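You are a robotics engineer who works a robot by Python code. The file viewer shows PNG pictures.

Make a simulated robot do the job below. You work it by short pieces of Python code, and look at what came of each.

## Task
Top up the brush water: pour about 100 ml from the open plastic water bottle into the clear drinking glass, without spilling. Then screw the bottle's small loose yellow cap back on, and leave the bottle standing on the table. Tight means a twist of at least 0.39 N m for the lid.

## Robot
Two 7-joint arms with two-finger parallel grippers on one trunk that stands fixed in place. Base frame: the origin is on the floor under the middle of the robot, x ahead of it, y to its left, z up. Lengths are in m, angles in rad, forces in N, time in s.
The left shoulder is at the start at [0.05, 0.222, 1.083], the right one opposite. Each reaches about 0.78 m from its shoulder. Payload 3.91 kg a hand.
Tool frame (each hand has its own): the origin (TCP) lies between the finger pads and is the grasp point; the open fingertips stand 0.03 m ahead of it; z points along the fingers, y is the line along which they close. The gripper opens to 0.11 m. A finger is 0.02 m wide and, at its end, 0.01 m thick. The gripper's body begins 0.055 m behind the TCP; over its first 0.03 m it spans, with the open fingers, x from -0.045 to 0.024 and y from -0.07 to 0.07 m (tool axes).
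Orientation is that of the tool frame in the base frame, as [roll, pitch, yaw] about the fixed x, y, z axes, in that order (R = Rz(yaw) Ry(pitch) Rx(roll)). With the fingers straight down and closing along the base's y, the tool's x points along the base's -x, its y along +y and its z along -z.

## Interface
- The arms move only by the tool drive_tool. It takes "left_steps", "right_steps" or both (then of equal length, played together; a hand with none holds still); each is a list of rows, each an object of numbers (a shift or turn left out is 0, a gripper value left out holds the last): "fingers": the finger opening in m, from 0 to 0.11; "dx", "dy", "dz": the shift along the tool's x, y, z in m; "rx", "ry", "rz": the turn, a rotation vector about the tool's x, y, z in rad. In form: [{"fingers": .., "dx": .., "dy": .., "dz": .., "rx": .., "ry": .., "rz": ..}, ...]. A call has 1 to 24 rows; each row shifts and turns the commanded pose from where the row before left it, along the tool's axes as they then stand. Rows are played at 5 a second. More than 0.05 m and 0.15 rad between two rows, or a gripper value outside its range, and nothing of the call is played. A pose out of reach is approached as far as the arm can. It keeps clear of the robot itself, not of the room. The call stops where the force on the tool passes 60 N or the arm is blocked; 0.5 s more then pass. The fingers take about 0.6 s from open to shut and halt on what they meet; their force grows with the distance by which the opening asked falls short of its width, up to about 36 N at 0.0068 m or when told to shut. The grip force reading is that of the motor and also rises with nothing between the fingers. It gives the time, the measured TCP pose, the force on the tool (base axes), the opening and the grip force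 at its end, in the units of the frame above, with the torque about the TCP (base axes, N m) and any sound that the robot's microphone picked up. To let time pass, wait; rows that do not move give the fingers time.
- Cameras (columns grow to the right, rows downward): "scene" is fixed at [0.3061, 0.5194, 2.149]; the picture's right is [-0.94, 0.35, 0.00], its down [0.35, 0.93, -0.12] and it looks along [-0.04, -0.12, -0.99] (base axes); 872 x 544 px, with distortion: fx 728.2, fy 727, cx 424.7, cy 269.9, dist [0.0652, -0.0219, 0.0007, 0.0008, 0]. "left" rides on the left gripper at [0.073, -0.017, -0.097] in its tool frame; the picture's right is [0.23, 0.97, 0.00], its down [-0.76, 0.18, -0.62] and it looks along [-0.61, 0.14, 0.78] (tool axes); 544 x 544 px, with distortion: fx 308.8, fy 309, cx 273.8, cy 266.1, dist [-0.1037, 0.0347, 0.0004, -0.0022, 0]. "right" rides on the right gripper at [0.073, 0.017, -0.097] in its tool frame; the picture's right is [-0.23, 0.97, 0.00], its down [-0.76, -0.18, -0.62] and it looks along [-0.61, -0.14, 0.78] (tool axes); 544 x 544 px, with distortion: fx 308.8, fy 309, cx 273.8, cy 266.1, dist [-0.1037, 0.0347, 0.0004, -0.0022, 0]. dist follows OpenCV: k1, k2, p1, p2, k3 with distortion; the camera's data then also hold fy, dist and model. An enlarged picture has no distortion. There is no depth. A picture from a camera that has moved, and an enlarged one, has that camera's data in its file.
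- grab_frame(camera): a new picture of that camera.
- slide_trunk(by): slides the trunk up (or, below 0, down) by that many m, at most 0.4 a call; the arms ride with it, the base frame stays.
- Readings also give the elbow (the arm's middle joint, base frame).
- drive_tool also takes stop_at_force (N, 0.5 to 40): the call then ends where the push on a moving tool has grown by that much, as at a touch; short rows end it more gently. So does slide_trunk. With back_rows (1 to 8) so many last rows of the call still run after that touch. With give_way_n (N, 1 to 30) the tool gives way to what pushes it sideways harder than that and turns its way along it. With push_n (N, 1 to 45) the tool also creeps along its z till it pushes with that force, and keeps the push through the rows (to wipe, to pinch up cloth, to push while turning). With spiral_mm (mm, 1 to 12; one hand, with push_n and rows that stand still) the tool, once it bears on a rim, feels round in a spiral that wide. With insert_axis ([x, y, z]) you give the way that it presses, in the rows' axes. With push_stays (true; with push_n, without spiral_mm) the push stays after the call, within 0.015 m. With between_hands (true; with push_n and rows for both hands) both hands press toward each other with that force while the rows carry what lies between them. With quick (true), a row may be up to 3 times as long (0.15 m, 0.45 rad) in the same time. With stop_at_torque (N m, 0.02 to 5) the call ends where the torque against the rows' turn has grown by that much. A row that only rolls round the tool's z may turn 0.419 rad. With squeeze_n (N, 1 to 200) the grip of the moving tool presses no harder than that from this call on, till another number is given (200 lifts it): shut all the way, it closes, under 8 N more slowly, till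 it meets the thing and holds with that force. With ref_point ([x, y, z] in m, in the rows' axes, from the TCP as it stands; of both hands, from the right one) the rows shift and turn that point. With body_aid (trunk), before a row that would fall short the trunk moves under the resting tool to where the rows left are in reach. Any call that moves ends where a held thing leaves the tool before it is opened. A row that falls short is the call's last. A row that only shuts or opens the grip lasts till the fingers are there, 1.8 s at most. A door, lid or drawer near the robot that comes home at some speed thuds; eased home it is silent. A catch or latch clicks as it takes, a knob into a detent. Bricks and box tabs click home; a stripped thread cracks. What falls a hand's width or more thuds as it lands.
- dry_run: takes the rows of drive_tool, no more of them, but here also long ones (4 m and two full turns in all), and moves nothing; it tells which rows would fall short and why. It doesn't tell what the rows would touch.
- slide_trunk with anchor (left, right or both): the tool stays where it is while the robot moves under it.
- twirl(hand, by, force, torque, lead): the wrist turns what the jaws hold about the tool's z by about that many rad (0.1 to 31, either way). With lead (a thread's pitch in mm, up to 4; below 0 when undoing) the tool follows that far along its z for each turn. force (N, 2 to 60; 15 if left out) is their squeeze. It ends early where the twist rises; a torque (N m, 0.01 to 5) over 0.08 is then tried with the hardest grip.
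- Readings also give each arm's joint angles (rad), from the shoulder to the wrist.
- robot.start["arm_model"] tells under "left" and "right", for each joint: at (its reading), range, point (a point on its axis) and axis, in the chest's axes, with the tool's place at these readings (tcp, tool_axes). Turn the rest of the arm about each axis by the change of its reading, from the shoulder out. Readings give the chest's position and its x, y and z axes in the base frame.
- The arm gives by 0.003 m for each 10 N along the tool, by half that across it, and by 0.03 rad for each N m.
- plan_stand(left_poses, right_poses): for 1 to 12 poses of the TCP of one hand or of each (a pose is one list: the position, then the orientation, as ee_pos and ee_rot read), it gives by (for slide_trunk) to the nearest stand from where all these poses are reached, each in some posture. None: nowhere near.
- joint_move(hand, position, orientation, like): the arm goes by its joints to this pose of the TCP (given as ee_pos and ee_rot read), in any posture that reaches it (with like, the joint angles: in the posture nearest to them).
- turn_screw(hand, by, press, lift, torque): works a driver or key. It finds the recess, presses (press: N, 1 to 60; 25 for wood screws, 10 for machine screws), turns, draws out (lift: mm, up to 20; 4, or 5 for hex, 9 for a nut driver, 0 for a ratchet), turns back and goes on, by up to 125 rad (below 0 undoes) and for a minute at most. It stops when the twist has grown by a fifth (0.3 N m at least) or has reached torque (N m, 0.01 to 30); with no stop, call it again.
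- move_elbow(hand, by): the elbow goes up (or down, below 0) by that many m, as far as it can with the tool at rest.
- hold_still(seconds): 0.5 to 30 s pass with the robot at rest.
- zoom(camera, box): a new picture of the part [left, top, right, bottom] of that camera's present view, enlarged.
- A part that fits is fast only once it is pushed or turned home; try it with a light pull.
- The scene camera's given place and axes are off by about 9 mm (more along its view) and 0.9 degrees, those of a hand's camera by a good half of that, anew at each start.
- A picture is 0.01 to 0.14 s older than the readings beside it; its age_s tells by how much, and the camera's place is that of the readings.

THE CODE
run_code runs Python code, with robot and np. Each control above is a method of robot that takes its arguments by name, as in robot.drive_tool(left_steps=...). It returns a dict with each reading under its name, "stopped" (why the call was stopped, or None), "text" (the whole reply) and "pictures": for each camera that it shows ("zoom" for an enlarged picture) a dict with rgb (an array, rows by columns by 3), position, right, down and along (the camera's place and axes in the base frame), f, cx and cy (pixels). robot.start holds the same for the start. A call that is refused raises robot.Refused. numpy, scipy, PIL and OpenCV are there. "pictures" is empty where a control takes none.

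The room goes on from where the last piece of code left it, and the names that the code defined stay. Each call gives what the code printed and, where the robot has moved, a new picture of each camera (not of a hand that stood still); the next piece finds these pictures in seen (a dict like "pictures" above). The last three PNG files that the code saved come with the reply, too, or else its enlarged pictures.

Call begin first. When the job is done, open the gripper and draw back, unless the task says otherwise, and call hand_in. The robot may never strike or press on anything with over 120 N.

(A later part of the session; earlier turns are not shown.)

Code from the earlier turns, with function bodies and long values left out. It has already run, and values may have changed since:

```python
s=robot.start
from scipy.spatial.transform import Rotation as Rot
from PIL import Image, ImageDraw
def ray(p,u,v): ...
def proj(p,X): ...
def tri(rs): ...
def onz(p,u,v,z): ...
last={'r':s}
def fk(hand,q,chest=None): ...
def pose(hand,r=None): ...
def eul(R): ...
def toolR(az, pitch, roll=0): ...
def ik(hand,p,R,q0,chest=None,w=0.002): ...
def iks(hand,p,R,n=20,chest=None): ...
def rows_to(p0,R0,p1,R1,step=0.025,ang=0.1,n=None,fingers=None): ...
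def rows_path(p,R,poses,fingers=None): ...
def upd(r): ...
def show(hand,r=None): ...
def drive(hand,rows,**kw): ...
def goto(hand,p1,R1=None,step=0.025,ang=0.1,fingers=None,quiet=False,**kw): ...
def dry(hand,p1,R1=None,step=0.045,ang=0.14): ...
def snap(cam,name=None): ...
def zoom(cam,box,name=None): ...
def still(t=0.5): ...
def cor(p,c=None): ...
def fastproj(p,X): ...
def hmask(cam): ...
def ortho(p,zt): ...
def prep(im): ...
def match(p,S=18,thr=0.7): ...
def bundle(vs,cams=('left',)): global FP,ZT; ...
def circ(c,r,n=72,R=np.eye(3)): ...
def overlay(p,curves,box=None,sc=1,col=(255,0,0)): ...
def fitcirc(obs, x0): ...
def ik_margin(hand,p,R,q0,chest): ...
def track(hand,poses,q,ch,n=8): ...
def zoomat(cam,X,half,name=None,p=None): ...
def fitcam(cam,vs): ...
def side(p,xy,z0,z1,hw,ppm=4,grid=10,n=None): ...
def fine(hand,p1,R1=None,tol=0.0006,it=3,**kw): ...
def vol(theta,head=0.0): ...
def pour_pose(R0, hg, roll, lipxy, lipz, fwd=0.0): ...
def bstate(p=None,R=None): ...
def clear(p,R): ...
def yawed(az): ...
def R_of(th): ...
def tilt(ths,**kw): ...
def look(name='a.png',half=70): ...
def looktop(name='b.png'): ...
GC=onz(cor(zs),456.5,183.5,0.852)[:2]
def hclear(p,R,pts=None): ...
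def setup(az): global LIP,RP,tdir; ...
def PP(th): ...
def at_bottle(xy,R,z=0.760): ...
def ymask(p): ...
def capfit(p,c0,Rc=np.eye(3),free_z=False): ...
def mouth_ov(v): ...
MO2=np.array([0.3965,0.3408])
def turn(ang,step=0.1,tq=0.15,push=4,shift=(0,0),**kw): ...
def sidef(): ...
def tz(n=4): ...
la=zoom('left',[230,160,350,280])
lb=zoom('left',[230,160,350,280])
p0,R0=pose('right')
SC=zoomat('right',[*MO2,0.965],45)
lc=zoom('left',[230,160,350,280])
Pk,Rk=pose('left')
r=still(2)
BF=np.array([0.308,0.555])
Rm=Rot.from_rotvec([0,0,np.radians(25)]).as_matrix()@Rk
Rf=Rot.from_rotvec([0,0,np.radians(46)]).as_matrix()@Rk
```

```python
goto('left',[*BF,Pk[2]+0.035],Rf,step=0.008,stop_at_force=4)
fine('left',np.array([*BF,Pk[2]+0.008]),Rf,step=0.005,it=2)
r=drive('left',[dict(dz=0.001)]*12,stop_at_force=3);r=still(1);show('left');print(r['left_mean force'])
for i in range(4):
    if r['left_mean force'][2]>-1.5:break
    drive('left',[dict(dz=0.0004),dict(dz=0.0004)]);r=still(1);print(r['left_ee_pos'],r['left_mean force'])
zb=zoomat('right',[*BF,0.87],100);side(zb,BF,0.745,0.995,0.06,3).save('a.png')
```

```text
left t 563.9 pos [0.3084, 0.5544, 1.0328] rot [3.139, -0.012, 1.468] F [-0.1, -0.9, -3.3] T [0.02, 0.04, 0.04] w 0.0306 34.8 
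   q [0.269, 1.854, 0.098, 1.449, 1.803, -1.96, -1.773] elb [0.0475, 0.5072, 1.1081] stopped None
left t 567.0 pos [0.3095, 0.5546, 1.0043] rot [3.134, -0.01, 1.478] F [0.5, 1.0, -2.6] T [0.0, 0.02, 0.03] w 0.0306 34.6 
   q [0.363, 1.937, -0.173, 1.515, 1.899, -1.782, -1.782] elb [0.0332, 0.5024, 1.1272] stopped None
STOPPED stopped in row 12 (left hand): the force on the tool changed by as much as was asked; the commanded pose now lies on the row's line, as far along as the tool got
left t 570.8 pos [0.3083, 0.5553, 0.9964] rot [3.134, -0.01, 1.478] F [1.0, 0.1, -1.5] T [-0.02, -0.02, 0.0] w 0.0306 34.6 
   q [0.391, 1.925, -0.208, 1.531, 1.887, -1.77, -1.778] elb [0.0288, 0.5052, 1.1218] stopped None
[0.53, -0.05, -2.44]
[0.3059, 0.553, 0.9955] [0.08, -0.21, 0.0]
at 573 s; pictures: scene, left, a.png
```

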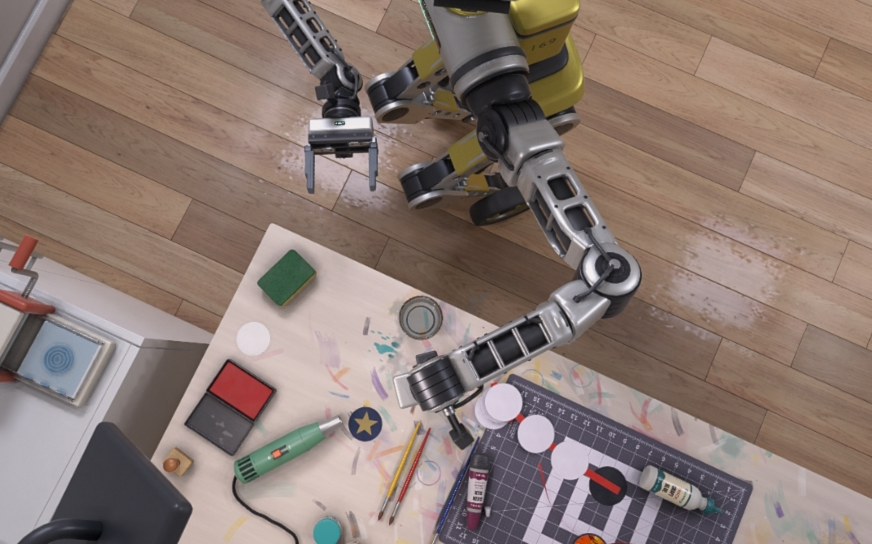

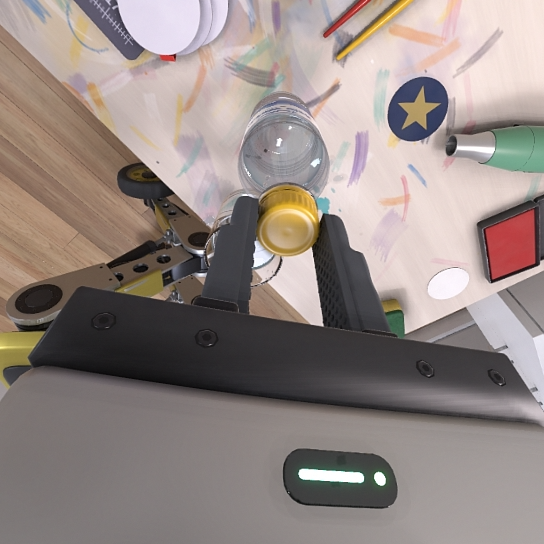

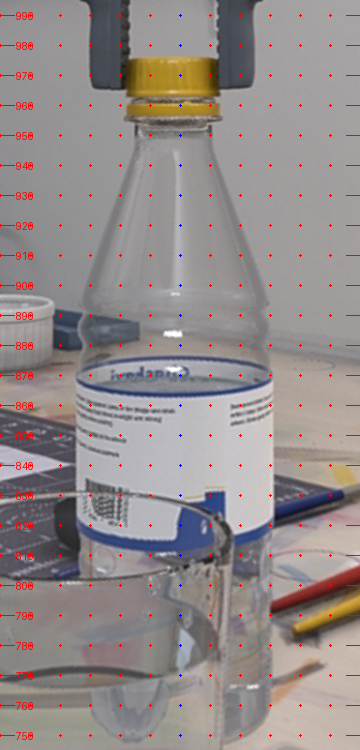

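```python
drive('left',[dict(fingers=0.035),dict(fingers=0.042),dict(fingers=0.055),dict(fingers=0.08)]);still()
p0,R0=pose('left')
goto('left',p0+[0,0,0.075],R0,step=0.01)
goto('left',[0.30,0.36,1.12],toolR(150,90),step=0.02,fingers=0.11)
goto('right',[0.33,0.17,0.85],toolR(92,-15,0),fingers=0.11);still(2)
g=zoomat('right',[*GC,0.81],55);b=zoomat('right',[0.306,0.553,0.96],45)
Image.fromarray(np.hstack([np.array(side(g,GC,0.75,0.865,0.055,5).resize((550,575))),np.array(side(b,[0.306,0.553],0.93,0.99,0.0287,9).resize((550,575)))])).save('a.png')
goto('right',[0.30,0.02,0.98],toolR(90,10,0))
goto('left',[0.24,0.31,1.16],toolR(180,90));still(2)
a0=s['pictures']['scene']['rgb'];a1=snap('scene')['rgb']
Image.fromarray(np.vstack([a0[200:],a1[200:]])).save('b.png')
zoom('scene',[300,260,520,420],'c.png');
```

```text
left t 577.0 pos [0.3083, 0.5555, 1.0707] rot [3.133, -0.013, 1.474] F [0.4, 0.4, 0.2] T [-0.01, 0.01, -0.01] w 0.0804 0.0 
   q [0.192, 2.126, -0.051, 1.356, 2.072, -1.815, -1.888] elb [0.0406, 0.478, 1.1767] stopped None
left t 579.8 pos [0.2997, 0.3581, 1.1199] rot [3.135, -0.007, 2.615] F [-0.2, 0.0, 1.1] T [-0.03, -0.03, 0.03] w 0.1103 0.1 
   q [0.19, 2.374, 0.218, 1.761, 2.445, -1.77, -0.234] elb [0.0281, 0.4268, 1.237] stopped None
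right t 581.0 pos [0.3302, 0.1707, 0.8481] rot [0.009, -1.307, -1.543] F [-0.9, -0.9, 0.4] T [-0.03, 0.0, 0.0] w 0.1102 0.0 
   q [1.34, 0.19, -2.086, 1.684, -1.854, -0.777, -0.044] elb [0.3339, -0.2616, 0.9467] stopped None
right t 585.3 pos [0.2994, 0.0195, 0.9791] rot [-3.104, -1.395, 1.528] F [-0.9, -0.3, -0.2] T [-0.02, -0.01, 0.01] w 0.1102 0.1 
   q [2.194, 0.777, -2.274, 2.384, -1.899, -0.323, 0.435] elb [0.2392, -0.4208, 1.1418] stopped None
left t 587.0 pos [0.2398, 0.3102, 1.1594] rot [-3.137, 0.004, -3.136] F [-0.8, 0.4, 0.1] T [0.01, 0.01, 0.03] w 0.1103 0.0 
   q [0.328, 2.389, 0.353, 1.829, 2.592, -1.904, 0.466] elb [-0.0031, 0.4195, 1.2381] stopped None
at 589 s; pictures: scene, right, left, a.png, b.png, c.png
```

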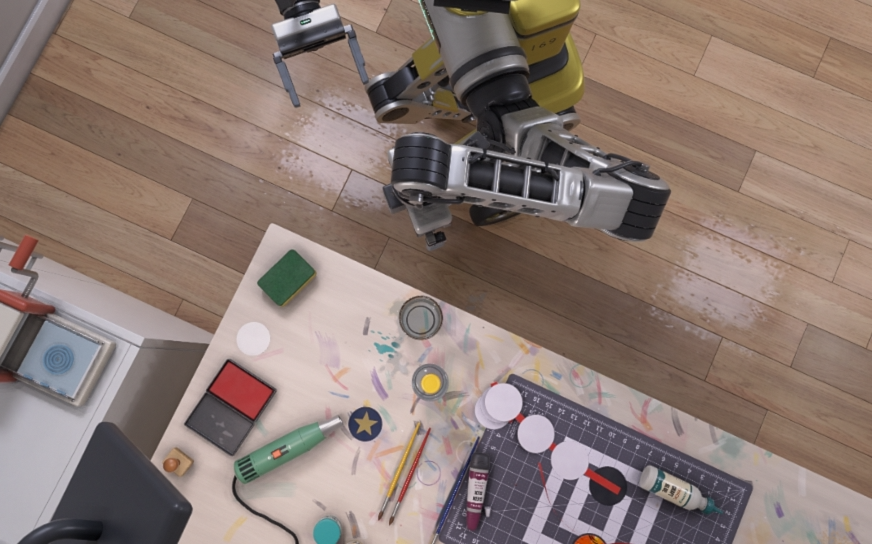

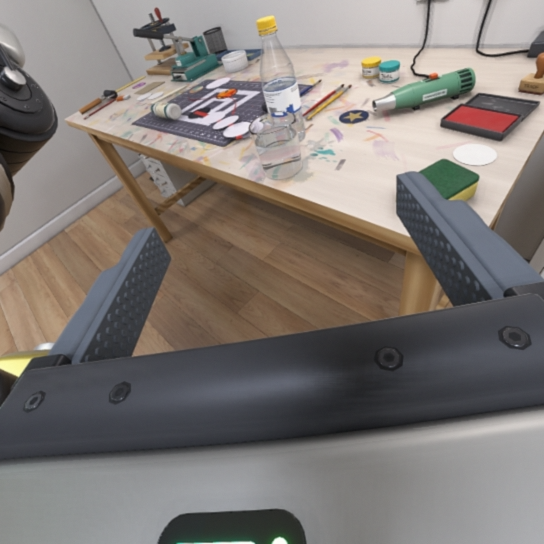

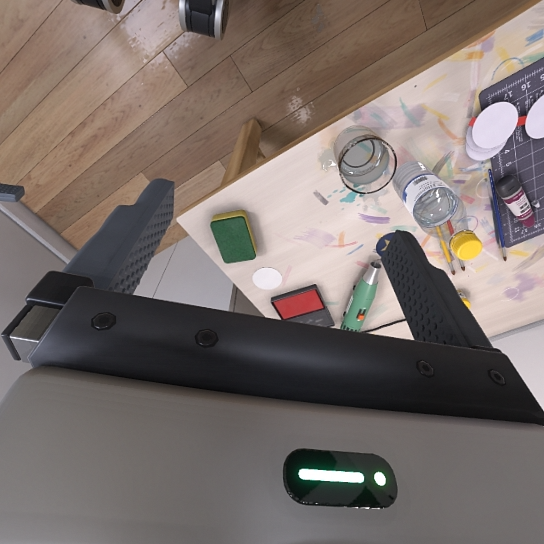

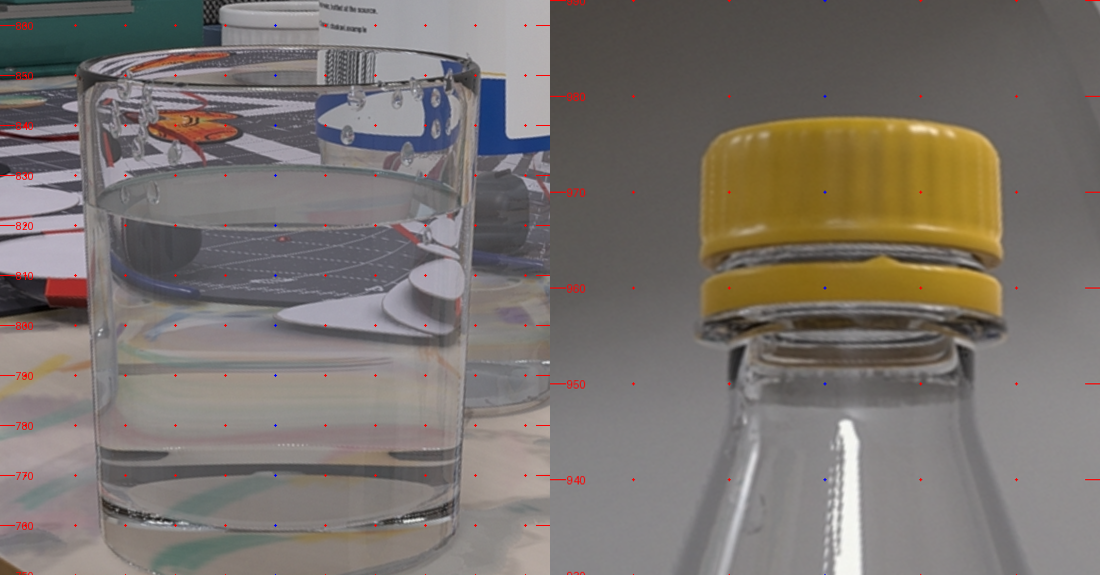

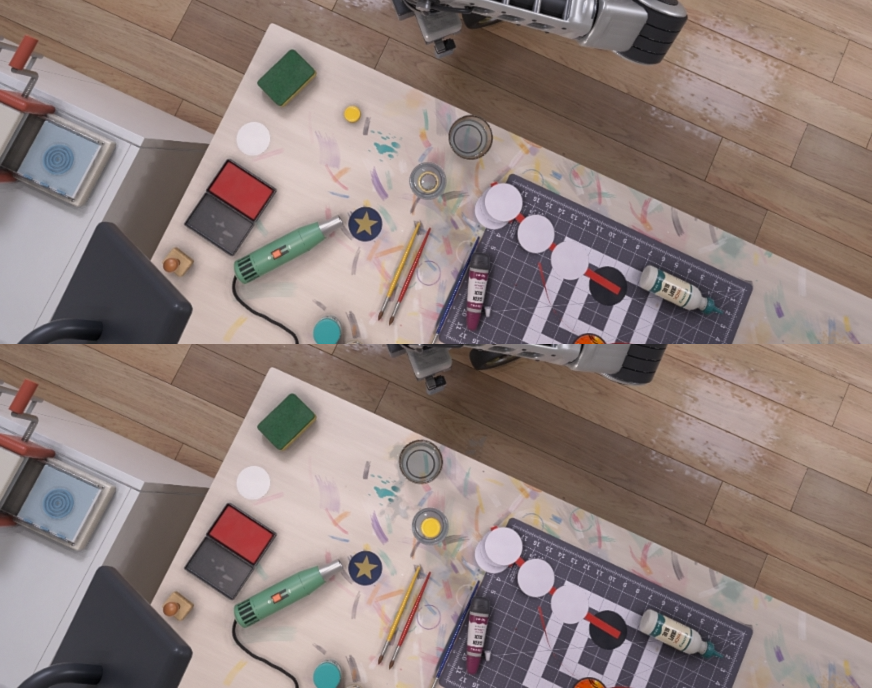

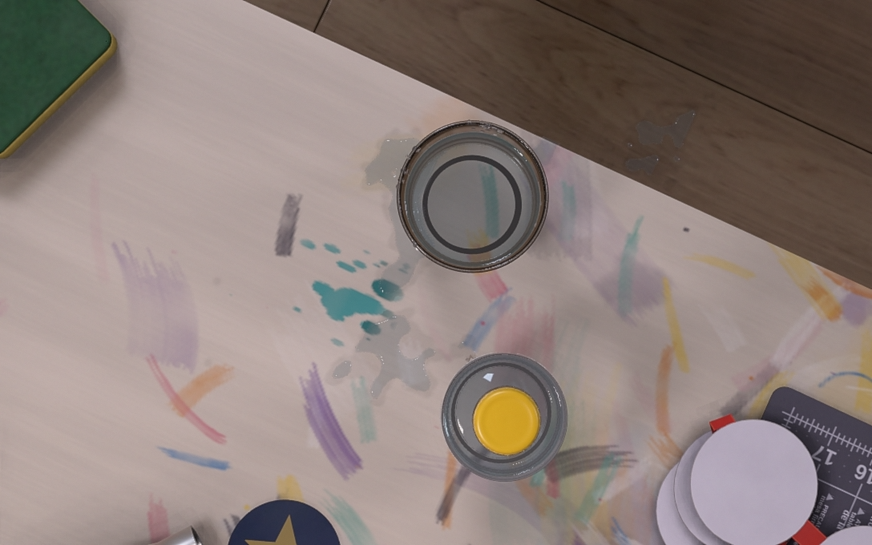

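Request:
hand_in()

```text
Handed in.
```

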